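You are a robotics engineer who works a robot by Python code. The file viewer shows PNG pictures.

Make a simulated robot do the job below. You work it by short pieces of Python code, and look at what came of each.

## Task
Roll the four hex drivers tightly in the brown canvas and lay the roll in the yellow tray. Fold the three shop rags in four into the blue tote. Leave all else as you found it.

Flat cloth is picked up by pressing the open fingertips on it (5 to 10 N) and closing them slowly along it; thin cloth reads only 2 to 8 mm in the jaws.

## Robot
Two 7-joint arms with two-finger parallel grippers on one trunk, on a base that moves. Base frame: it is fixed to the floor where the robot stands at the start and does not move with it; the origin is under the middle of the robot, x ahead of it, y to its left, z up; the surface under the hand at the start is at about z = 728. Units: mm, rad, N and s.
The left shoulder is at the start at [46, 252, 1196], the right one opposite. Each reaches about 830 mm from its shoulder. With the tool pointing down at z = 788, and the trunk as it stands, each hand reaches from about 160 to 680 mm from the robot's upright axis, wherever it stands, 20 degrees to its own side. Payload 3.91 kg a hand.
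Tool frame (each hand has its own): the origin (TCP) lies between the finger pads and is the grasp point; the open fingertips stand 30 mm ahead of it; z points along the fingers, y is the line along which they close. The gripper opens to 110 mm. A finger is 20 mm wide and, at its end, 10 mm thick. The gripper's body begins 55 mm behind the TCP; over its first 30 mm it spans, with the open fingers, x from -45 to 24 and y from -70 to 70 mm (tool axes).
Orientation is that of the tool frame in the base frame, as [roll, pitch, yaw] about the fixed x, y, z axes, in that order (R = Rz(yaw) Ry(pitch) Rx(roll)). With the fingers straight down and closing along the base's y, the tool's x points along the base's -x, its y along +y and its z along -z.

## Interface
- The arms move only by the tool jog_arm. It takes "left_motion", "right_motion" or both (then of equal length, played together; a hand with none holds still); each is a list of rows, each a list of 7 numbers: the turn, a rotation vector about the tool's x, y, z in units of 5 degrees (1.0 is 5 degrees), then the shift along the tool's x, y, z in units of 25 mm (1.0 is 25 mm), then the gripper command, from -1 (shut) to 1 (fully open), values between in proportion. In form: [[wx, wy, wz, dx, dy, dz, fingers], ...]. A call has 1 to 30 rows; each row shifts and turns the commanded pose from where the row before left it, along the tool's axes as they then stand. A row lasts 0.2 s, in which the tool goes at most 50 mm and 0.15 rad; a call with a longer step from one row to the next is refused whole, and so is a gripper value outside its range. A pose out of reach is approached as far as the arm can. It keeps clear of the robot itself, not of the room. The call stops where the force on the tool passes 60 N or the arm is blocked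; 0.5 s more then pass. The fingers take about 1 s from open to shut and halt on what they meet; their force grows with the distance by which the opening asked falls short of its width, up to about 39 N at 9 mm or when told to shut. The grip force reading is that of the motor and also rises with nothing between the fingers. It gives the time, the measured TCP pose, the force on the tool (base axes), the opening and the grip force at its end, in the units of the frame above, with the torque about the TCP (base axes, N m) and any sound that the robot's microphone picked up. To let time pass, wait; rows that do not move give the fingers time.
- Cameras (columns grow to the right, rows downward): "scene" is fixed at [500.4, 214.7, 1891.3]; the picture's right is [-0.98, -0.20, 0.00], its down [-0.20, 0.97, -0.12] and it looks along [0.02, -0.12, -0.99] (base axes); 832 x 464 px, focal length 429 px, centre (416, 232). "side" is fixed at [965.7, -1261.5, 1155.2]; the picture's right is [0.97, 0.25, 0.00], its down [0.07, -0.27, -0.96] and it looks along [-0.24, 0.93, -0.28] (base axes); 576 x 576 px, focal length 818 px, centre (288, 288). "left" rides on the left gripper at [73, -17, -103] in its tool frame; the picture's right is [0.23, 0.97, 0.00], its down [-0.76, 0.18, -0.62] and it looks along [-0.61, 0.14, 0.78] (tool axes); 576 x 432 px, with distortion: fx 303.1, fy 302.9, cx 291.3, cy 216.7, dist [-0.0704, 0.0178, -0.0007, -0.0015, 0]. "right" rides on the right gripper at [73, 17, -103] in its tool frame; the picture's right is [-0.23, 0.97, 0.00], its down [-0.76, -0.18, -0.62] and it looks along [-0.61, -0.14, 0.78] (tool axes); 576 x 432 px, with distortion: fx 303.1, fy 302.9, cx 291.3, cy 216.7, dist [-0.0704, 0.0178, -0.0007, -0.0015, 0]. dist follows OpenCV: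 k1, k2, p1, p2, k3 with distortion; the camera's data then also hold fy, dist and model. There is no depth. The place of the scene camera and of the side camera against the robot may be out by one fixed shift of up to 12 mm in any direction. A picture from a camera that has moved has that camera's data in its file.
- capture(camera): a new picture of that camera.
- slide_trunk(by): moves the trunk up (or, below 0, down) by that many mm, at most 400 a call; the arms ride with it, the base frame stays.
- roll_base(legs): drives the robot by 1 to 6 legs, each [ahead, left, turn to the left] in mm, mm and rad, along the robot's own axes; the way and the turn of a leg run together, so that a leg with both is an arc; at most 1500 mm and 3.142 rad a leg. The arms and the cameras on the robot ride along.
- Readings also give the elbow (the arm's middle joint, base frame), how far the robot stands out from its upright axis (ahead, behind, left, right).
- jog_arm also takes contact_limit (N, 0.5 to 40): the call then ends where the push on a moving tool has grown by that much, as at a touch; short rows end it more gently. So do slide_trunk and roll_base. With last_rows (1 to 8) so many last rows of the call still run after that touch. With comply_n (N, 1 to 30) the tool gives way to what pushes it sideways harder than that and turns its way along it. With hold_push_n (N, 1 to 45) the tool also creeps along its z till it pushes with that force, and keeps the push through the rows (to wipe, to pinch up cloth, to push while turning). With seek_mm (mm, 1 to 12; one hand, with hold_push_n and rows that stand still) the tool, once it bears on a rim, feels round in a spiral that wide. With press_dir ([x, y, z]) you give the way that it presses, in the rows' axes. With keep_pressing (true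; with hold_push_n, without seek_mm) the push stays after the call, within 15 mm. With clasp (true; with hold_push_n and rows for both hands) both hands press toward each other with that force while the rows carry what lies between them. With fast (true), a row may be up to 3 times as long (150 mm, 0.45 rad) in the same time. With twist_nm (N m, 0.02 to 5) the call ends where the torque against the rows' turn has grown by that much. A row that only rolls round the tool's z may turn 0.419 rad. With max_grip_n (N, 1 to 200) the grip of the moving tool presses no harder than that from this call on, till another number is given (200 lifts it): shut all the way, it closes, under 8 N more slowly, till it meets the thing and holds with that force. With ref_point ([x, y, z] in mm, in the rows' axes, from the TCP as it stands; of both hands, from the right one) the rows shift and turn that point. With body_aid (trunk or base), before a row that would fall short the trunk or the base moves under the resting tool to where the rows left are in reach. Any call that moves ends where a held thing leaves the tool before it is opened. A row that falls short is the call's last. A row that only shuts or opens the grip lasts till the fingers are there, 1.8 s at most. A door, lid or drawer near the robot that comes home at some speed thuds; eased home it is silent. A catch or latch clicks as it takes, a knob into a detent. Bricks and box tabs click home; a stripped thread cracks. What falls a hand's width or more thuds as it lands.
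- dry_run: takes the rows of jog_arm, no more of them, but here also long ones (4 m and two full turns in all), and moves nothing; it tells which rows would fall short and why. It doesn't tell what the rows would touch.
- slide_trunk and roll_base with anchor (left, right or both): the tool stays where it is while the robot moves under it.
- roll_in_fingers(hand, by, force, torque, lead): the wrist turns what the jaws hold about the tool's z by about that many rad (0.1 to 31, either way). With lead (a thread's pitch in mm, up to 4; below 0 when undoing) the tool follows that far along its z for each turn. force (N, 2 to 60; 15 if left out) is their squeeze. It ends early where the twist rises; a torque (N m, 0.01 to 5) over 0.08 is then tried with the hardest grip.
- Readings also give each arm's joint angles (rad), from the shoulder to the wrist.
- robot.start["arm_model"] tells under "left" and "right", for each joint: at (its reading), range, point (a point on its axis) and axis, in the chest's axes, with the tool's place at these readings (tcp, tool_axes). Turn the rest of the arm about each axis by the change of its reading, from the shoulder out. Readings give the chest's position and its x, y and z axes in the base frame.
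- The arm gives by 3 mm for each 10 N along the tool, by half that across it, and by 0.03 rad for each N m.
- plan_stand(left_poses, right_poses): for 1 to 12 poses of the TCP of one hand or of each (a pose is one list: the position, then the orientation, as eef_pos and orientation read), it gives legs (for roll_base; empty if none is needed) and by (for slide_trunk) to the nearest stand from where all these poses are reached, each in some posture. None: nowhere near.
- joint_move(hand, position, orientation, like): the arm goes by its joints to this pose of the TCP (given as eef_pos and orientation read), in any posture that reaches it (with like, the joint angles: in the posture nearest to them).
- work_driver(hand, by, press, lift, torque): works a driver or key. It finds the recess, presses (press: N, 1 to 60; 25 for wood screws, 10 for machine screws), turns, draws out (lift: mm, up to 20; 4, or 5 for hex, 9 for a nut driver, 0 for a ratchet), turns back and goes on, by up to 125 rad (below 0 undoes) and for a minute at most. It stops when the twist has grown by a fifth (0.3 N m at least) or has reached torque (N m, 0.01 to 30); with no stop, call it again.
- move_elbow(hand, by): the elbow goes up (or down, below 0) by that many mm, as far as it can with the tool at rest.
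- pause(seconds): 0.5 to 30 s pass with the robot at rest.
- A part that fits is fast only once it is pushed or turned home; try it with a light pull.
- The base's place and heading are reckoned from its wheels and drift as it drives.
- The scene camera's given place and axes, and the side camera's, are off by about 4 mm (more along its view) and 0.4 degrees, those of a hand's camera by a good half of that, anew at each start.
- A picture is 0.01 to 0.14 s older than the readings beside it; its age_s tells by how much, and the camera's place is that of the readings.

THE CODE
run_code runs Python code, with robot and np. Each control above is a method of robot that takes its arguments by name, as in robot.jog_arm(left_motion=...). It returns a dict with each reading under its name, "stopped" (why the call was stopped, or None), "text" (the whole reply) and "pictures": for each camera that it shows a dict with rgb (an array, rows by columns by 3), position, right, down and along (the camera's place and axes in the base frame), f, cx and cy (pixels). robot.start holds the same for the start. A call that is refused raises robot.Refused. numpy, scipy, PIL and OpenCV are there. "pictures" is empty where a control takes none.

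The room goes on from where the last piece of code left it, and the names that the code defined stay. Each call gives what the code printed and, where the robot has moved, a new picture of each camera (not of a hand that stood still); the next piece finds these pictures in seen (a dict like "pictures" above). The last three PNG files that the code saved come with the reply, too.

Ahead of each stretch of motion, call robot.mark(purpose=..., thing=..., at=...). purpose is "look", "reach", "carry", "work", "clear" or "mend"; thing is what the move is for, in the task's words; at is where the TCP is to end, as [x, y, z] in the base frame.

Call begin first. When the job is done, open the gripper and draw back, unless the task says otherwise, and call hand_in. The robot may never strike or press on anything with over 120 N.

Request:
begin()

```text
The code runs in /workdir/runs/start0.
t: 0.0
left_eef_pos: [458.3, 382.0, 851.5]
left_orientation: [-3.133, 0.0, -3.14]
left_ft_force: [0.0, 0.0, 0.0]
left_torque: [0.0, 0.0, 0.0]
left_gripper_width: 110.0
left_finger_force: 0.0
left_joint angles: [0.696, 0.55, -0.108, 1.737, 0.623, -1.995, 0.201]
left_elbow: [170.0, 422.9, 937.0]
right_eef_pos: [542.3, -44.1, 924.1]
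right_orientation: [-3.14, -0.002, 3.138]
right_ft_force: [0.0, 0.0, 0.0]
right_torque: [0.0, 0.0, 0.0]
right_gripper_width: 110.0
right_finger_force: 0.1
right_joint angles: [1.482, 0.169, -1.124, 1.306, -2.094, 1.78, -2.157]
right_elbow: [352.0, -282.0, 1065.9]
trunk travel left (down, up): [-453.0, 61.0]
robot x, y, heading: [0.1, 1.1, -0.003]
stands out: [590.0, 280.0, 500.0, 360.0]
chest position: [26.8, 0.2, 1202.8]
chest axes: [[0.939, 0.0, -0.3439], [0.0, 1.0, 0.0], [0.3439, 0.0, 0.939]]
at 0 s; pictures: scene, right, left, side
```

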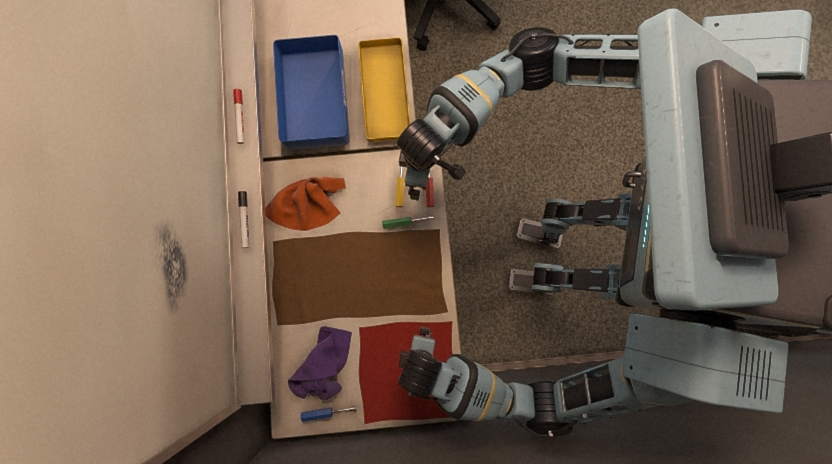

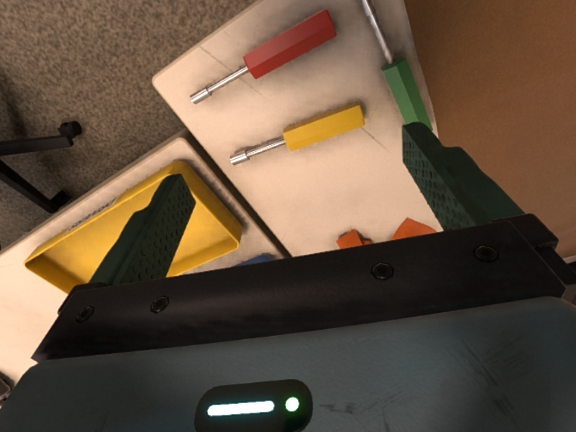

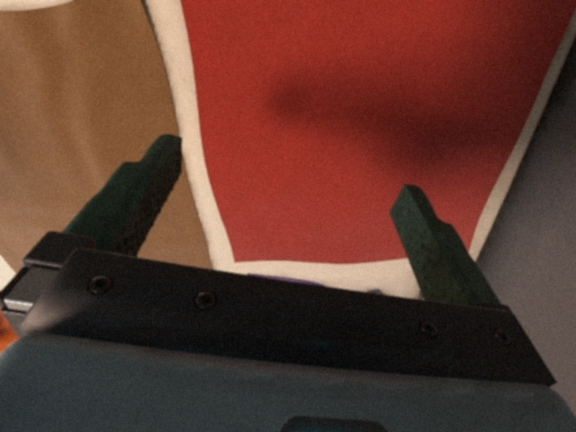

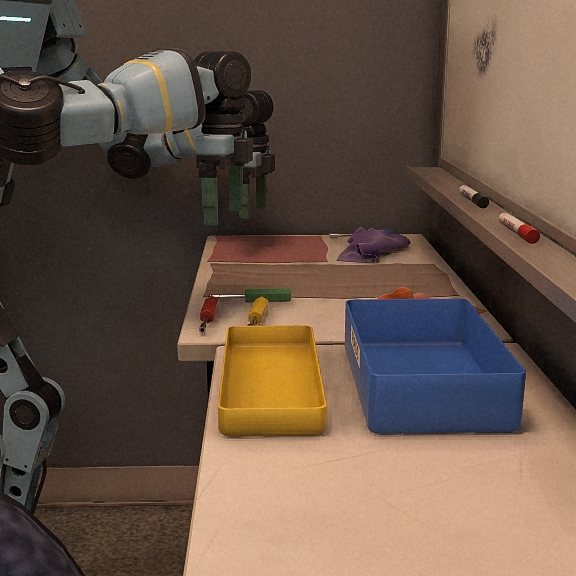

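```python
import numpy as np, cv2
from PIL import Image
print(robot.start.keys())
P0=robot.start['pictures']
for k,v in P0.items():
    print(k,{a:(b if a!='rgb' else b.shape) for a,b in v.items()})
def crop(pic,x0,y0,x1,y1,s,name,grid=True):
    im=pic['rgb'][y0:y1,x0:x1]
    im=cv2.resize(im,None,fx=s,fy=s,interpolation=cv2.INTER_CUBIC)
    im=np.ascontiguousarray(im)
    if grid:
        st=20 if s>=3 else 50
        for x in range((x0//st+1)*st,x1,st):
            X=int((x-x0+0.5)*s); cv2.line(im,(X,0),(X,6),(0,255,255),1); cv2.putText(im,str(x),(X-10,18),0,0.35,(0,255,255),1)
        for y in range((y0//st+1)*st,y1,st):
            Y=int((y-y0+0.5)*s); cv2.line(im,(0,Y),(6,Y),(0,255,255),1); cv2.putText(im,str(y),(8,Y+4),0,0.35,(0,255,255),1)
    Image.fromarray(im).save(name)
crop(P0['scene'],230,140,480,450,4,'a.png')
crop(P0['scene'],230,10,480,180,4,'b.png')
crop(P0['side'],160,200,560,460,3,'c.png')
print(robot.start['arm_model'])
```

```text
dict_keys(['stopped', 'text', 't', 'left_eef_pos', 'left_orientation', 'left_ft_force', 'left_torque', 'left_gripper_width', 'left_finger_force', 'left_joint angles', 'left_elbow', 'right_eef_pos', 'right_orientation', 'right_ft_force', 'right_torque', 'right_gripper_width', 'right_finger_force', 'right_joint angles', 'right_elbow', 'trunk travel left (down, up)', 'robot x, y, heading', 'stands out', 'chest position', 'chest axes', 'pictures', 'arm_model'])
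scene {'position': array([ 500.4,  214.7, 1891.3]), 'right': array([-0.9802, -0.198 ,  0.    ]), 'down': array([-0.1965,  0.973 , -0.1207]), 'along': array([ 0.0239, -0.1183, -0.9927]), 'f': 429.3, 'cx': 416.0, 'cy': 232.0, 'age_s': 0.046, 'rgb': (464, 832, 3)}
right {'position': array([ 469. ,  -26.2, 1027.2]), 'right': array([ 0.2301,  0.9731, -0.0024]), 'down': array([ 0.7623, -0.1786,  0.622 ]), 'along': array([ 0.6049, -0.145 , -0.783 ]), 'f': 303.1, 'cx': 291.3, 'cy': 216.7, 'fy': 302.9, 'dist': array([-0.0704,  0.0178, -0.0007, -0.0015,  0.    ]), 'model': 'radial', 'age_s': 0.049, 'rgb': (432, 576, 3)}
left {'position': array([385.9, 365.2, 955.4]), 'right': array([-0.2291,  0.9734, -0.0073]), 'down': array([0.7616, 0.1839, 0.6215]), 'along': array([ 0.6062,  0.1368, -0.7834]), 'f': 303.1, 'cx': 291.3, 'cy': 216.7, 'fy': 302.9, 'dist': array([-0.0704,  0.0178, -0.0007, -0.0015,  0.    ]), 'model': 'radial', 'age_s': 0.015, 'rgb': (432, 576, 3)}
side {'position': array([  965.7, -1261.5,  1155.2]), 'right': array([0.9671, 0.2546, 0.    ]), 'down': array([ 0.0718, -0.2729, -0.9593]), 'along': array([-0.2442,  0.9277, -0.2822]), 'f': 818.0, 'cx': 288.0, 'cy': 288.0, 'age_s': 0.049, 'rgb': (576, 576, 3)}
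{'left': {'at': [0.69639, 0.54926, -0.10856, 1.73608, 0.62256, -1.99404, 0.20089], 'range': [[-1.15192, 2.96706], [-0.40143, 2.56563], [-2.56563, 2.56563], [0.03491, 2.51327], [-2.86234, 2.86234], [-2.00713, 2.00713], [-3.00197, 3.00197]], 'point': [[20.0, 182.0, 0.0], [20.0, 252.0, 0.0], [74.6, 304.1, -65.3], [226.0, 423.0, -199.9], [314.8, 420.6, -148.2], [460.6, 383.6, -3.2], [479.5, 383.2, -54.9]], 'axis': [[0.0, -1.0, 0.0], [0.7672, 0.0, 0.6414], [-0.5471, -0.522, 0.6543], [0.2498, -0.8479, -0.4676], [-0.698, 0.177, -0.6939], [-0.1883, -0.9802, -0.0606], [-0.3432, 0.0079, 0.9392]], 'slides': [False, False, False, False, False, False, False], 'tcp': [525.8, 382.1, -181.6], 'tool_axes': [[-0.9392, -0.0019, -0.3432], [0.0009, 1.0, -0.008], [0.3432, -0.0079, -0.9392]]}, 'right': {'at': [1.48178, 0.17, -1.12434, 1.30551, -2.09492, 1.77954, -2.15758], 'range': [[-1.15192, 2.96706], [-0.40143, 2.56563], [-2.56563, 2.56563], [0.03491, 2.51327], [-2.86234, 2.86234], [-2.00713, 2.00713], [-3.00197, 3.00197]], 'point': [[20.0, -182.0, 0.0], [20.0, -252.0, 0.0], [118.0, -268.9, -8.7], [352.4, -281.6, -16.7], [422.7, -213.6, 14.8], [514.9, -43.6, 94.0], [533.6, -43.8, 42.3]], 'axis': [[0.0, -1.0, 0.0], [-0.0889, 0.0, -0.996], [0.9817, -0.1692, -0.0876], [0.0074, -0.4256, 0.9049], [0.4411, 0.8135, 0.379], [-0.7806, 0.5562, -0.2851], [0.3417, -0.0022, -0.9398]], 'slides': [False, False, False, False, False, False, False], 'tcp': [579.8, -44.1, -84.6], 'tool_axes': [[-0.9398, 0.0031, -0.3417], [0.0037, 1.0, -0.0011], [0.3417, -0.0022, -0.9398]]}}
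at 0 s; pictures: a.png, b.png, c.png
```

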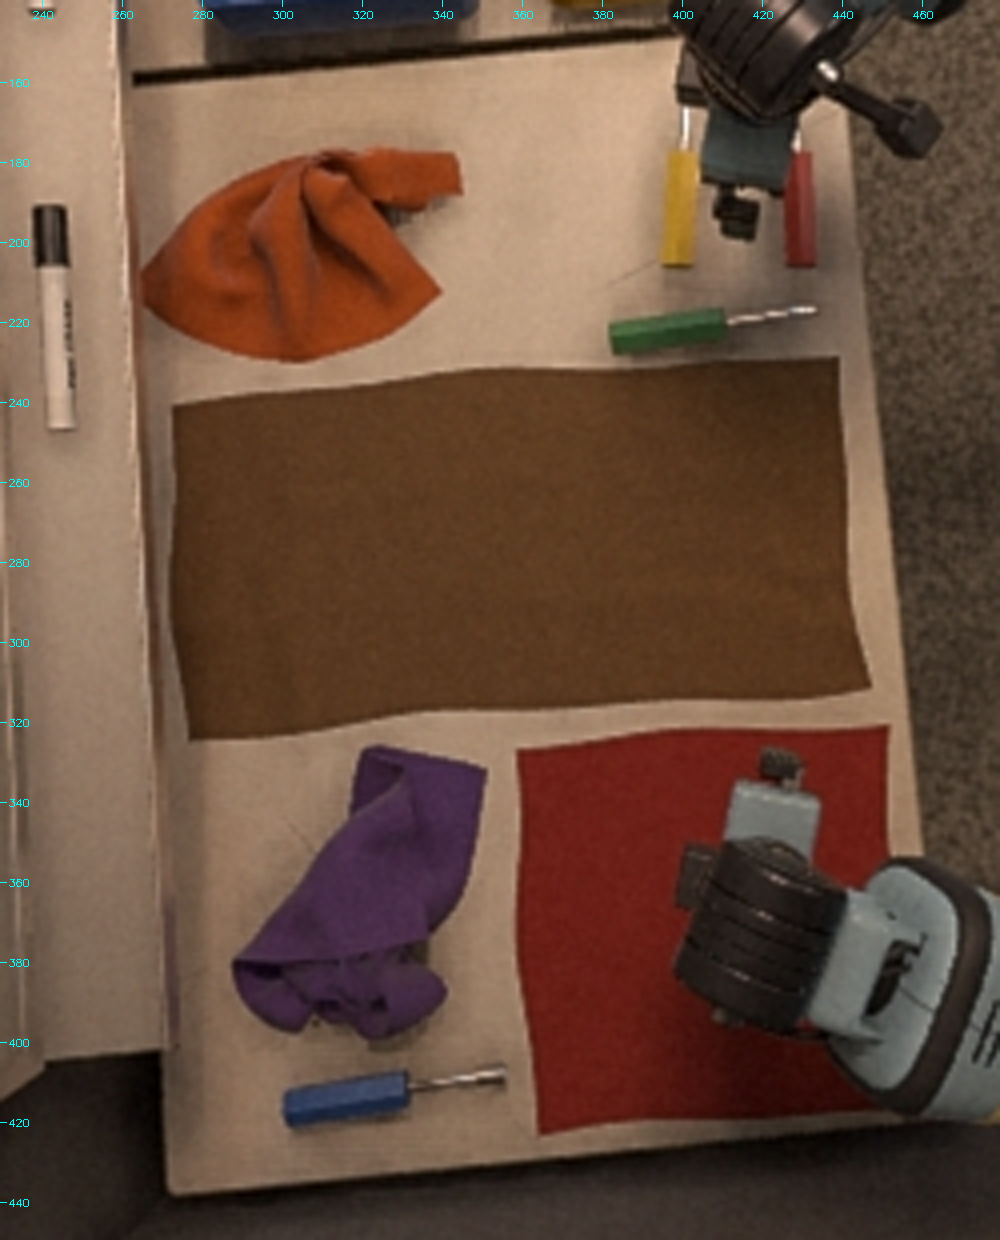

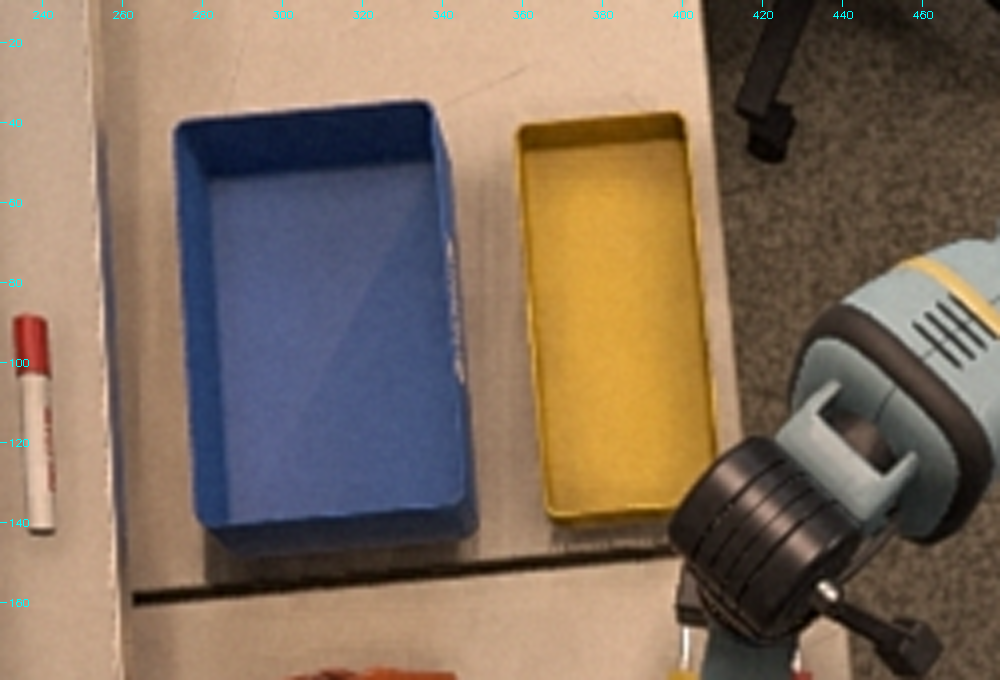

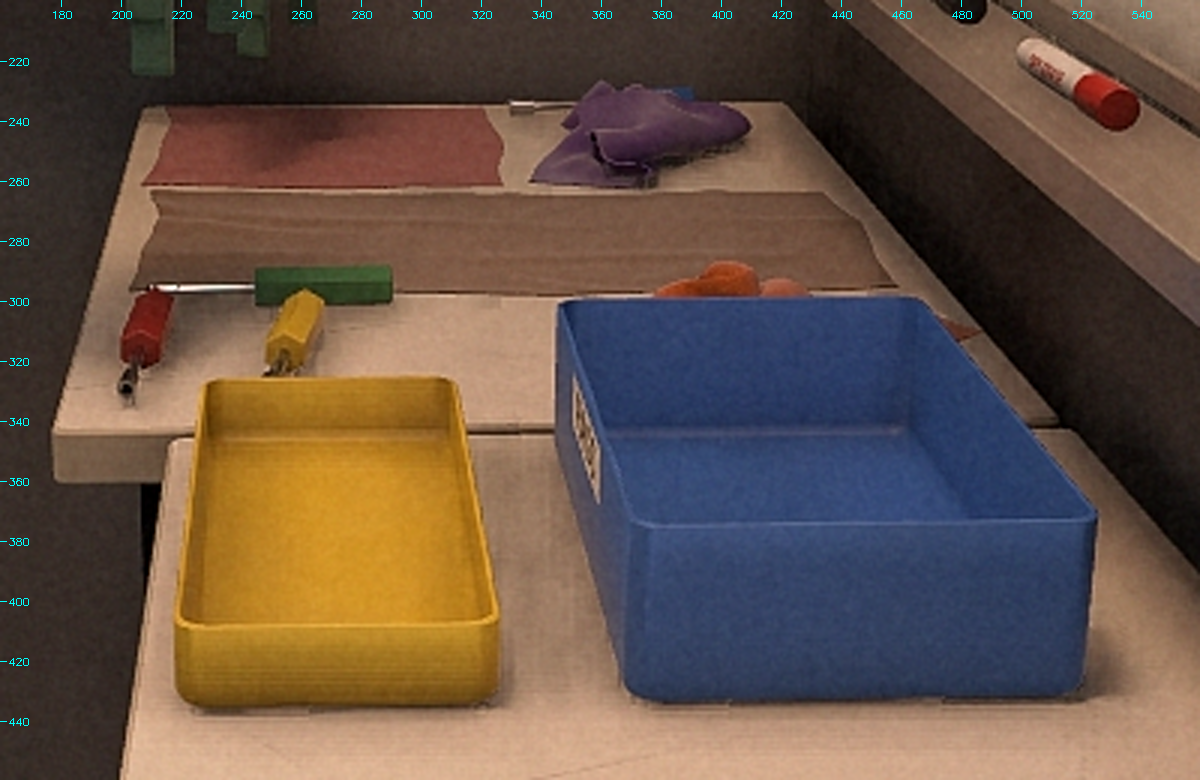

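```python
def ray(pic,u,v):
    if 'dist' in pic:
        K=np.array([[pic['f'],0,pic['cx']],[0,pic['fy'],pic['cy']],[0,0,1]])
        p=cv2.undistortPointsIter(np.array([[[u,v]]],float),K,np.array(pic['dist']),None,None,(3,50,1e-9))[0,0]
        x,y=p
    else:
        x=(u-pic['cx'])/pic['f']; y=(v-pic['cy'])/pic['f']
    d=pic['right']*x+pic['down']*y+pic['along']
    return np.array(pic['position'],float),d/np.linalg.norm(d)
def onz(pic,u,v,z=728):
    o,d=ray(pic,u,v); return o+d*(z-o[2])/d[2]
def proj(pic,p):
    p=np.asarray(p,float); q=p-pic['position']
    X=q@pic['right'];Y=q@pic['down'];Z=q@pic['along']
    x=X/Z;y=Y/Z
    if 'dist' in pic:
        k1,k2,p1,p2,k3=pic['dist']; r2=x*x+y*y; s=1+k1*r2+k2*r2*r2
        xd=x*s+2*p1*x*y+p2*(r2+2*x*x); yd=y*s+p1*(r2+2*y*y)+2*p2*x*y
        u=pic['f']*xd+pic['cx']; v=pic['fy']*yd+pic['cy']
        u=np.where(Z>0,u,-1e4)
        return np.stack([u,v],-1)
    return np.stack([pic['f']*x+pic['cx'],pic['f']*y+pic['cy']],-1)
def tri(*obs):
    A=np.zeros((3,3));b=np.zeros(3);rs=[]
    for pic,u,v in obs:
        o,d=ray(pic,u,v);M=np.eye(3)-np.outer(d,d);A+=M;b+=M@o;rs.append((o,M))
    p=np.linalg.solve(A,b)
    return p,[float(np.linalg.norm(M@(p-o))) for o,M in rs]
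def ortho(pic,name,xr=(350,950),yr=(-150,650),z=728,s=1.5,step=50,marks=(),gain=1.3):
    # picture: up = +x, left = +y
    W=int((yr[1]-yr[0])*s);H=int((xr[1]-xr[0])*s)
    ys=yr[1]-(np.arange(W)+.5)/s; xs=xr[1]-(np.arange(H)+.5)/s
    X,Y=np.meshgrid(xs,ys,indexing='ij')
    uv=proj(pic,np.stack([X,Y,np.full_like(X,z)],-1)).astype(np.float32)
    im=cv2.remap(pic['rgb'],uv[...,0],uv[...,1],cv2.INTER_CUBIC)
    im=np.clip(im.astype(float)*gain,0,255).astype(np.uint8)
    raw=im.copy()
    ov=im.copy()
    for x in range(int(np.ceil(xr[0]/step)*step),xr[1],step):
        r=int((xr[1]-x)*s);cv2.line(ov,(0,r),(W,r),(0,255,255),1)
    for y in range(int(np.ceil(yr[0]/step)*step),yr[1],step):
        c=int((yr[1]-y)*s);cv2.line(ov,(c,0),(c,H),(0,255,255),1)
    im=cv2.addWeighted(ov,0.22,im,0.78,0)
    for x in range(int(np.ceil(xr[0]/step)*step),xr[1],step):
        r=int((xr[1]-x)*s);cv2.putText(im,str(x),(2,r-2),0,0.4,(0,255,255),1)
    for y in range(int(np.ceil(yr[0]/step)*step),yr[1],step):
        c=int((yr[1]-y)*s);cv2.putText(im,str(y),(c+2,12),0,0.4,(0,255,255),1)
    for m in marks:
        cv2.drawMarker(im,(int((yr[1]-m[1])*s),int((xr[1]-m[0])*s)),(0,255,0),cv2.MARKER_CROSS,10,1)
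    if name: Image.fromarray(im).save(name)
    return raw
ortho(P0['scene'],'a.png',xr=(280,1000),yr=(-500,650),s=1.2)
S=P0['scene'];SD=P0['side']
for n,(u,v) in dict(c1=(272.5,241),c2=(438.7,228.5),c3=(447,311),c4=(276.5,324),r1=(358.5,327),r2=(451.5,321),r4=(364,423),t1=(271,438),t2=(262,160),t3=(441,165),t4=(460,352)).items():
    print(n,onz(S,u,v).round(0))
for n,(a,b) in dict(tote1=((273,41),(524,371)),tote2=((337,34.5),(370,374)),tote3=((345,135),(346,299)),tote4=((279,141),(467,299)),tray1=((358.5,41),(325,407)),tray2=((400.5,37.5),(218,407)),tray3=((366,139),(310,326)),c1=((272.5,241),(459,295)),c4=((276.5,324),(434,264)),c3=((447,311),(209,263)),c2=((438.7,228.5),(203,296)),r1=((358.5,327),(327,261)),r2=((451.5,321),(207,261)),t1=((271,438),(421,233)),t2=((262,160),(512,341))).items():
    p,e=tri((S,*a),(SD,*b));print(n,p.round(0),np.round(e,1))
```

```text
c1 [906. 178. 728.]
c2 [470.  54. 728.]
c3 [405. 268. 728.]
c4 [843. 391. 728.]
r1 [628. 356. 728.]
r2 [389. 291. 728.]
r4 [562. 591. 728.]
t1 [789. 675. 728.]
t2 [989. -37. 728.]
t3 [ 497. -122.  728.]
t4 [351. 366. 728.]
tote1 [1007. -349.  800.] [2. 2.]
tote2 [ 840. -402.  800.] [3.8 3.8]
tote3 [ 758. -130.  801.] [2.2 2.2]
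tote4 [928. -80. 799.] [0. 0.]
tray1 [ 790. -418.  760.] [2.6 2.6]
tray2 [ 675. -452.  761.] [4.6 4.6]
tray3 [ 709. -144.  760.] [3.3 3.3]
c1 [906. 178. 728.] [0.8 0.8]
c4 [842. 391. 728.] [1. 1.]
c3 [401. 266. 731.] [4.7 4.7]
c2 [466.  53. 729.] [3.6 3.6]
r1 [626. 355. 729.] [1.8 1.8]
r2 [386. 290. 729.] [2.8 2.8]
t1 [787. 674. 729.] [1.5 1.5]
t2 [994. -38. 724.] [3.2 3.2]
at 0 s; pictures: a.png
```

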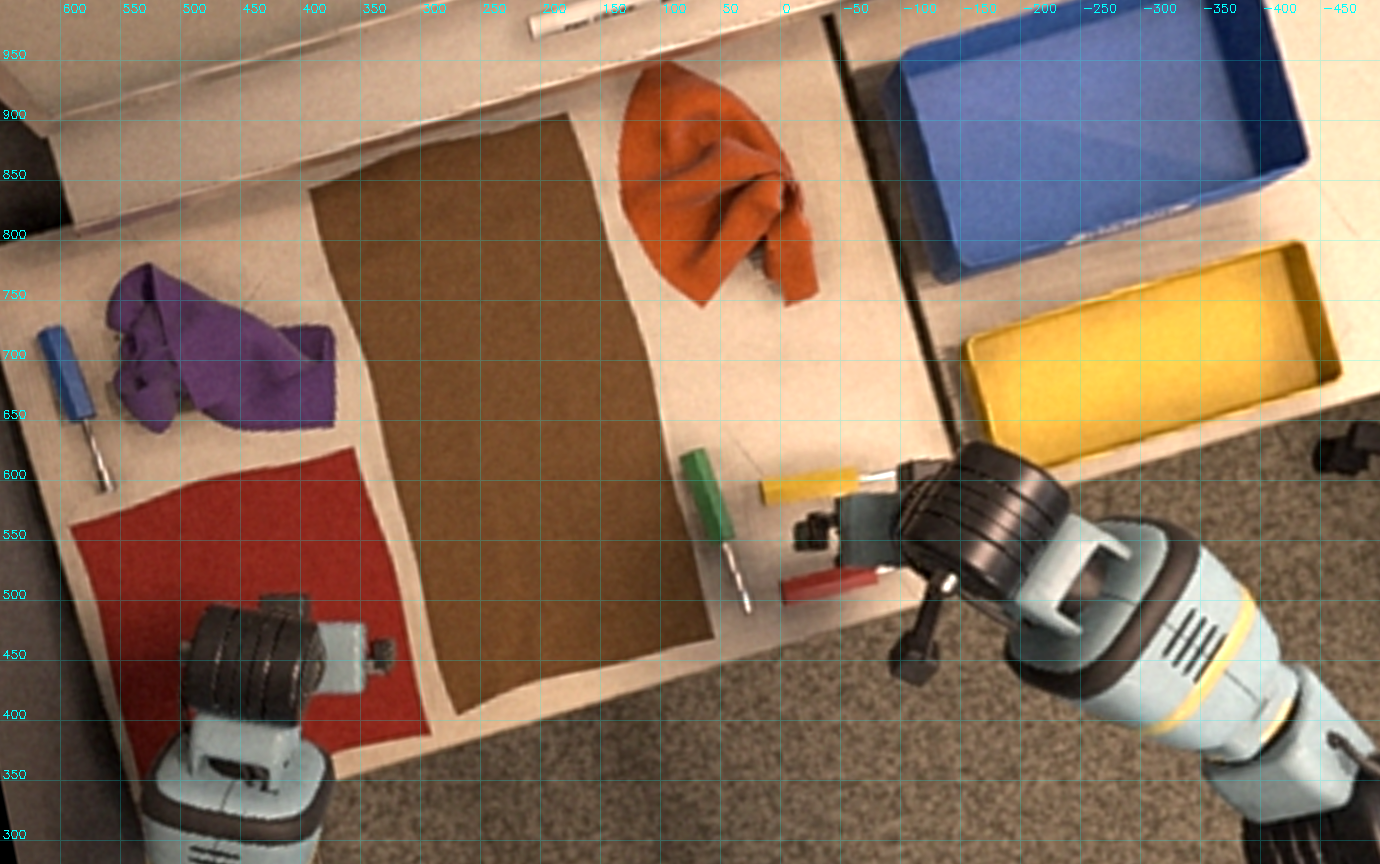

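```python
import time
TH=np.radians(16.0)
RT=np.array([[np.cos(TH),-np.sin(TH),0],[np.sin(TH),np.cos(TH),0],[0,0,1]])
def T2B(p): return np.asarray(p,float)@RT.T
def B2T(p): return np.asarray(p,float)@RT
def tpic(pic):
    q=dict(pic)
    for k in ('position','right','down','along'): q[k]=B2T(pic[k])
    return q
St=tpic(S);SDt=tpic(SD);Rt=tpic(P0['right']);Lt=tpic(P0['left'])
ortho(St,'a.png',xr=(380,1000),yr=(-680,520),s=1.15)
for n,(u,v) in dict(c1=(272.5,241),c2=(438.7,228.5),c3=(447,311),c4=(276.5,324),r1=(358.5,327),r2=(451.5,321),r4=(364,423),t1=(271,438),t2=(262,160),t3=(441,165),t4=(460,352)).items():
    print(n,onz(St,u,v).round(0))
for n,(a,b) in dict(tote1=((273,41),(524,371)),tote2=((337,34.5),(370,374)),tote3=((345,135),(346,299)),tote4=((279,141),(467,299)),tray1=((358.5,41),(325,407)),tray2=((400.5,37.5),(218,407)),tray3=((366,139),(310,326)),redcap=((237,89),(532,236)),blackcap=((242,191),(483,202)),ledge_end=((269,402),(407,167)),ledge_back=((240,404),(440,166))).items():
    p,e=tri((St,*a),(SDt,*b));print(n,p.round(0),np.round(e,1))
print('wall floor line',onz(St,470,371,0).round(),onz(St,620,353,0).round(), onz(SDt,100,502,0).round(),onz(SDt,190,502,0).round())
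print('feet',onz(St,518,232,20).round(),onz(St,510,280,20).round())
crop(P0['scene'],420,150,832,464,3,'b.png')
crop(P0['side'],0,0,576,576,2,'c.png')
```

```text
c1 [920. -79. 728.]
c2 [466. -77. 728.]
c3 [463. 146. 728.]
c4 [919. 144. 728.]
r1 [702. 169. 728.]
r2 [454. 173. 728.]
r4 [703. 413. 728.]
t1 [944. 431. 728.]
t2 [ 941. -308.  728.]
t3 [ 445. -254.  728.]
t4 [439. 255. 728.]
tote1 [ 872. -613.  800.] [2. 2.]
tote2 [ 696. -618.  800.] [3.8 3.8]
tote3 [ 693. -334.  801.] [2.2 2.2]
tote4 [ 869. -333.  799.] [0. 0.]
tray1 [ 644. -619.  760.] [2.6 2.6]
tray2 [ 524. -620.  761.] [4.6 4.6]
tray3 [ 641. -334.  760.] [3.3 3.3]
redcap [ 928. -426.  916.] [0.9 0.9]
blackcap [ 925. -177.  915.] [0.2 0.2]
ledge_end [881. 300. 906.] [2.6 2.6]
ledge_back [949. 299. 907.] [1.5 1.5]
wall floor line [340. 454.   0.] [-309.  430.    0.] [125. 450.   0.] [363. 445.   0.]
feet [  76. -123.   20.] [133.  83.  20.]
at 0 s; pictures: a.png, b.png, c.png
```

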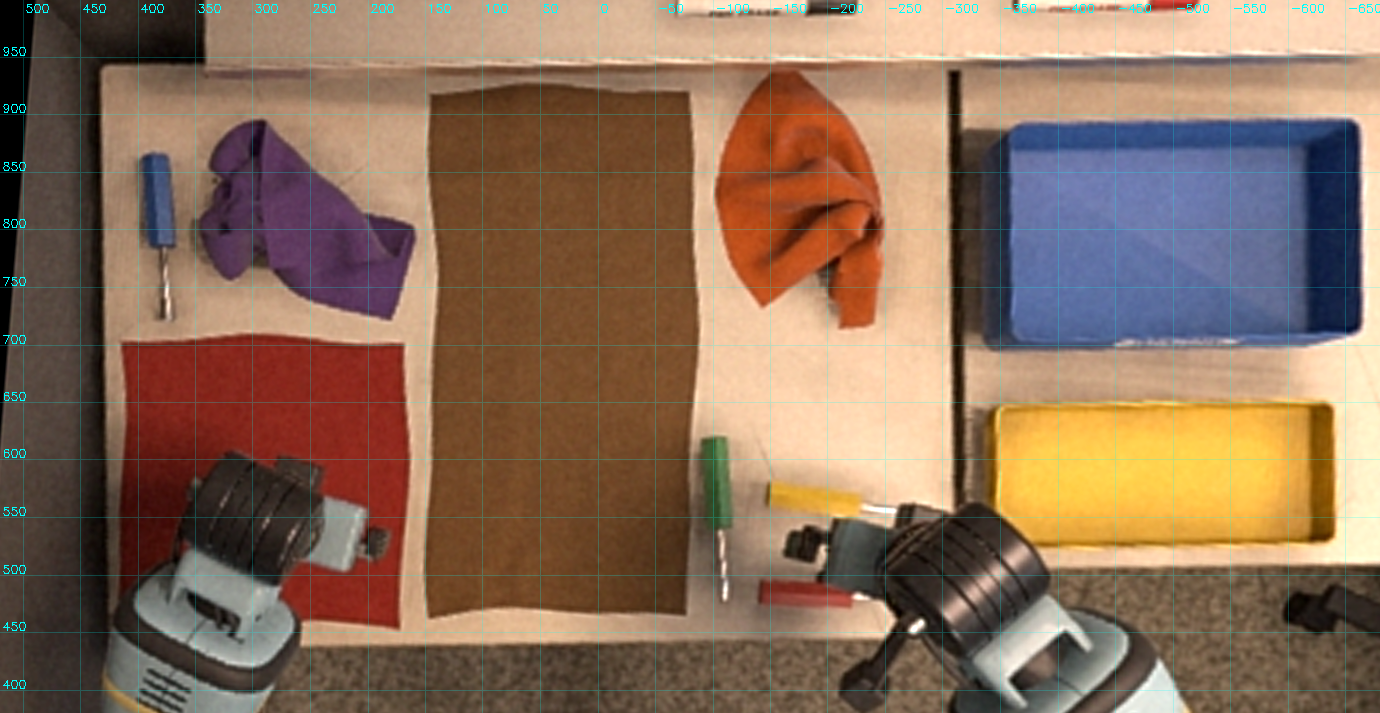

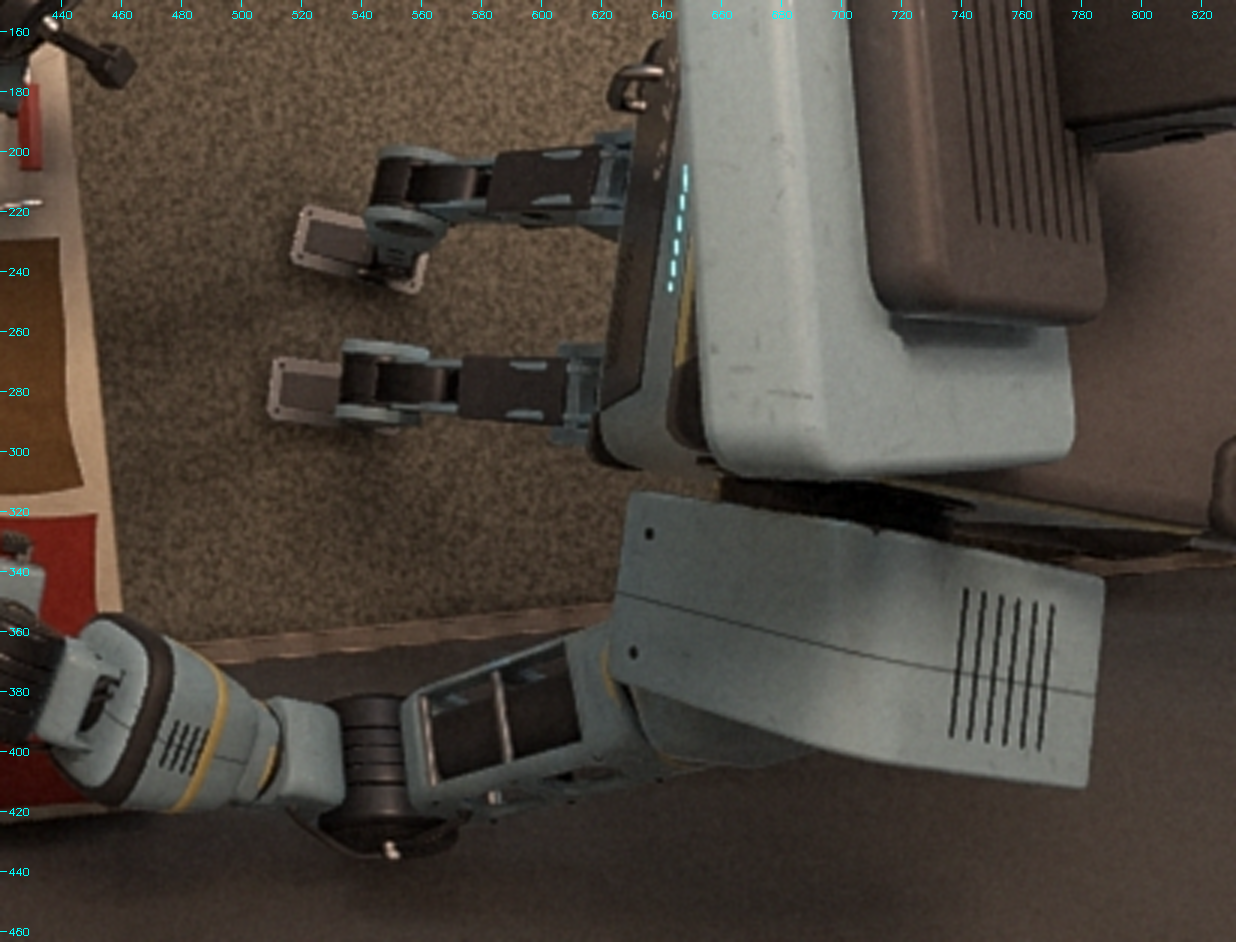

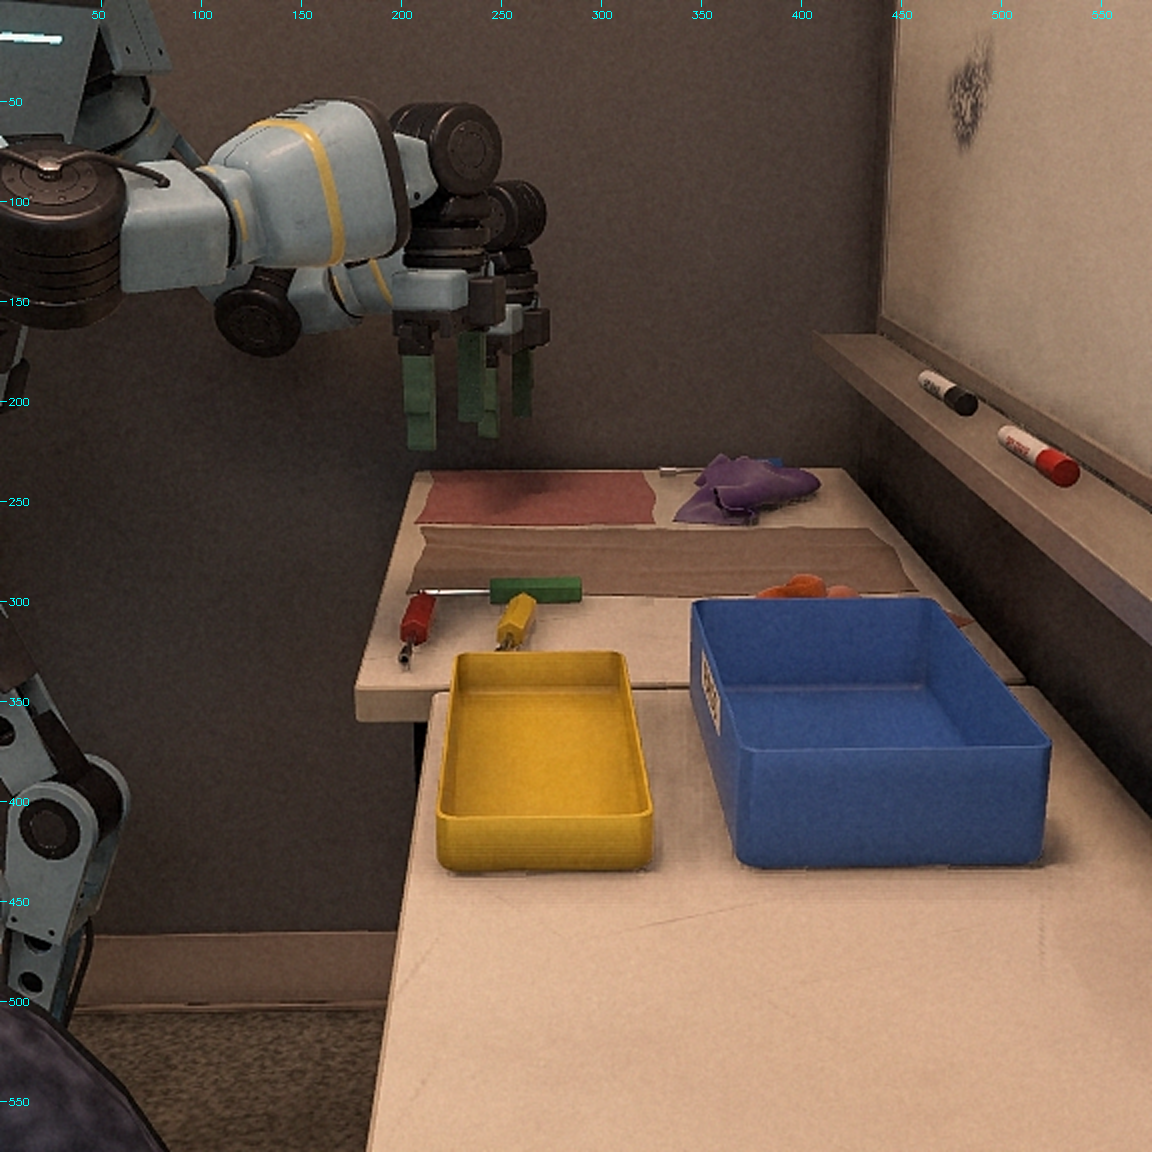

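```python
from scipy.spatial.transform import Rotation as Rot, Slerp
from scipy.optimize import least_squares
ortho(Rt,'a.png',xr=(430,680),yr=(-320,-40),z=738,s=4,step=20)
ortho(St,'b.png',xr=(430,680),yr=(-320,-40),z=738,s=4,step=20)
ortho(St,'c.png',xr=(680,930),yr=(140,460),z=738,s=4,step=20)
r=robot.dry_run(right_motion=[[0,0,0,0,0,1,1],[0,0,3,1,0,0,1]])
print({k:v for k,v in r.items() if k!='pictures'})
def ori(Rm): return Rot.from_matrix(Rm).as_euler('xyz').tolist()
def Rof(o): return Rot.from_euler('xyz',o).as_matrix()
D0=np.diag([-1.,1,-1])
def Rx(d): return Rot.from_euler('x',d,degrees=True).as_matrix()
def Ry(d): return Rot.from_euler('y',d,degrees=True).as_matrix()
def Rz(d): return Rot.from_euler('z',d,degrees=True).as_matrix()
def bp(p,Rm): return T2B(p).tolist()+ori(RT@Rm)
r=robot.plan_stand(left_poses=[bp([822,381,760],Ry(-20)@Rx(20)@D0),bp([560,33,770],Rz(-90)@D0)],right_poses=[bp([484,-178,760],Rz(90)@D0),bp([783,-420,780],D0)])
print({k:v for k,v in r.items() if k!='pictures'})
```

```text
{'stopped': None, 'text': 'every row is in reach', 'every row is in reach': ''}
{'stopped': None, 'text': 'legs: [[225.0, 0.0, 0.0], [0.0, 0.0, 0.262]]\nby: -100.0', 'legs': [[225.0, 0.0, 0.0], [0.0, 0.0, 0.262]], 'by': -100.0}
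at 0 s; pictures: scene, side, a.png, b.png, c.png
```

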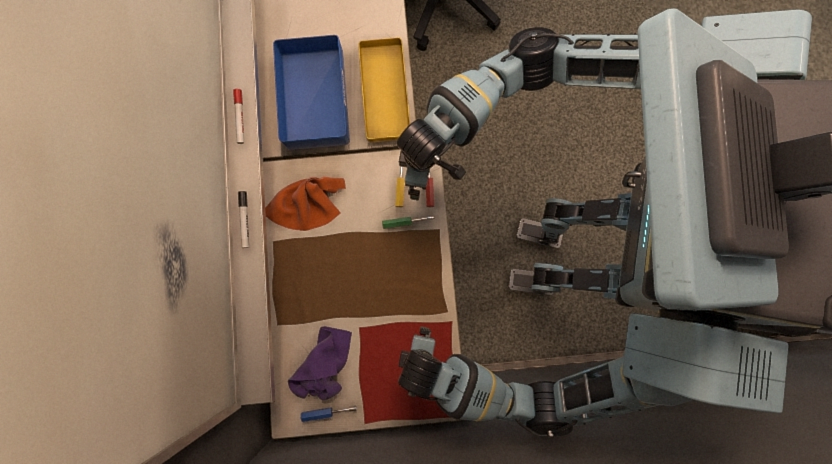

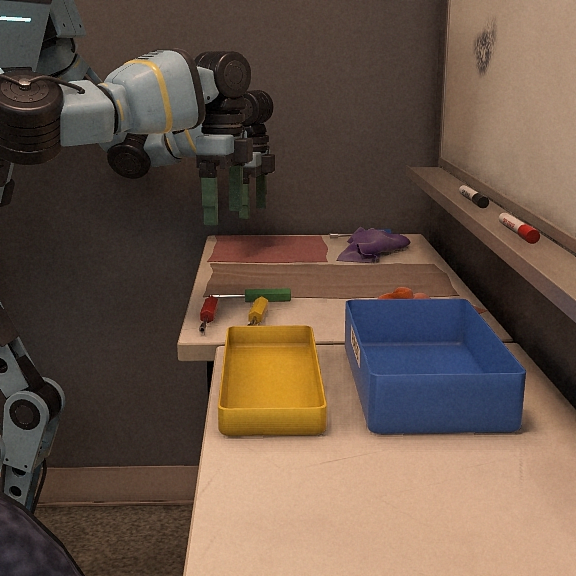

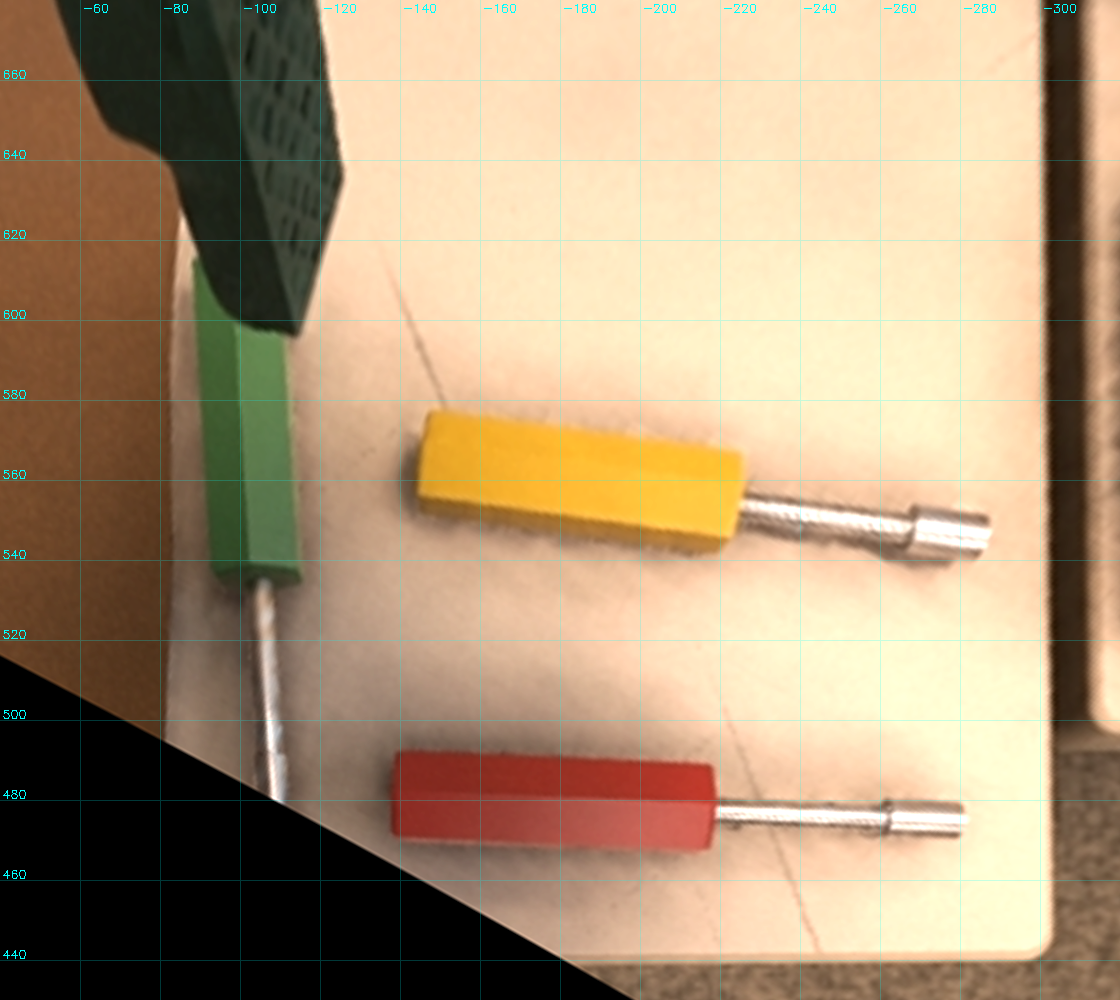

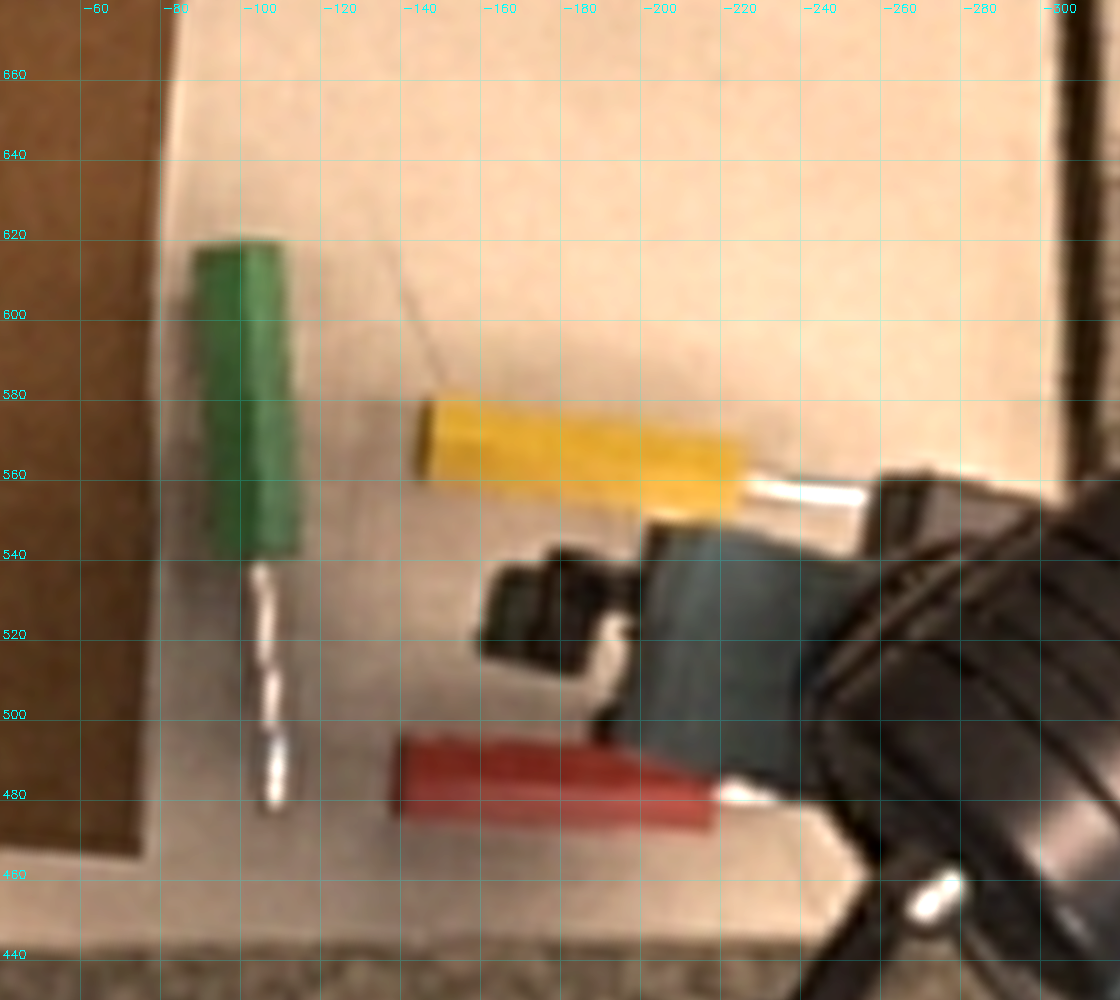

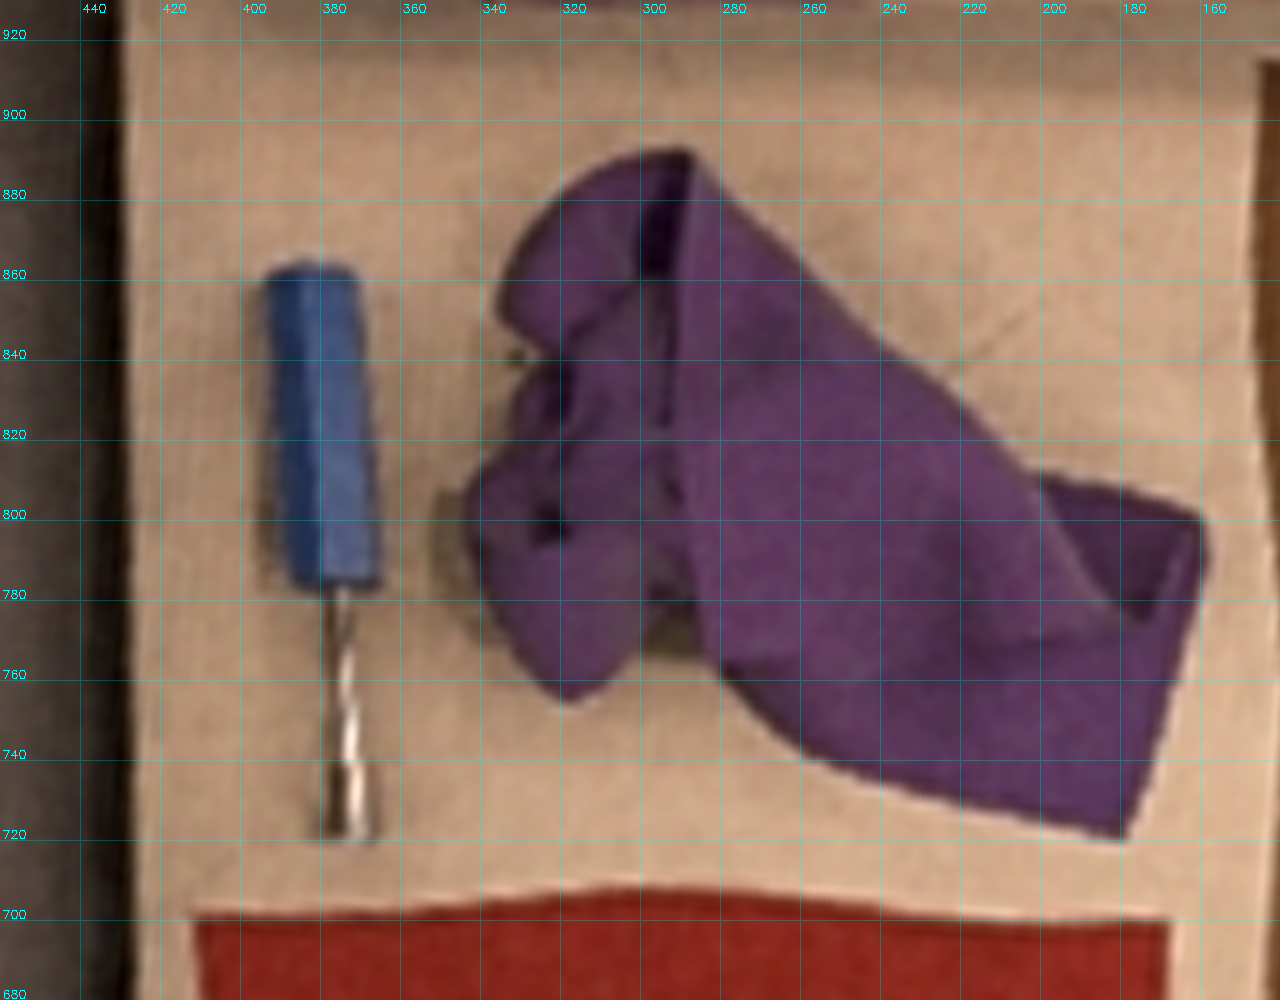

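```python
ims=[robot.capture(camera='side') for i in range(8)]
print(ims[0].keys())
avg=np.mean([i['pictures']['side']['rgb'].astype(float) for i in ims],0)
q=dict(SD);q['rgb']=np.clip(avg*1.3,0,255).astype(np.uint8)
crop(q,185,275,305,345,10,'a.png')
crop(P0['right'],170,0,450,180,4,'b.png')
```

```text
dict_keys(['stopped', 'text', 'taken', 'pictures'])
at 0 s; pictures: a.png, b.png
```

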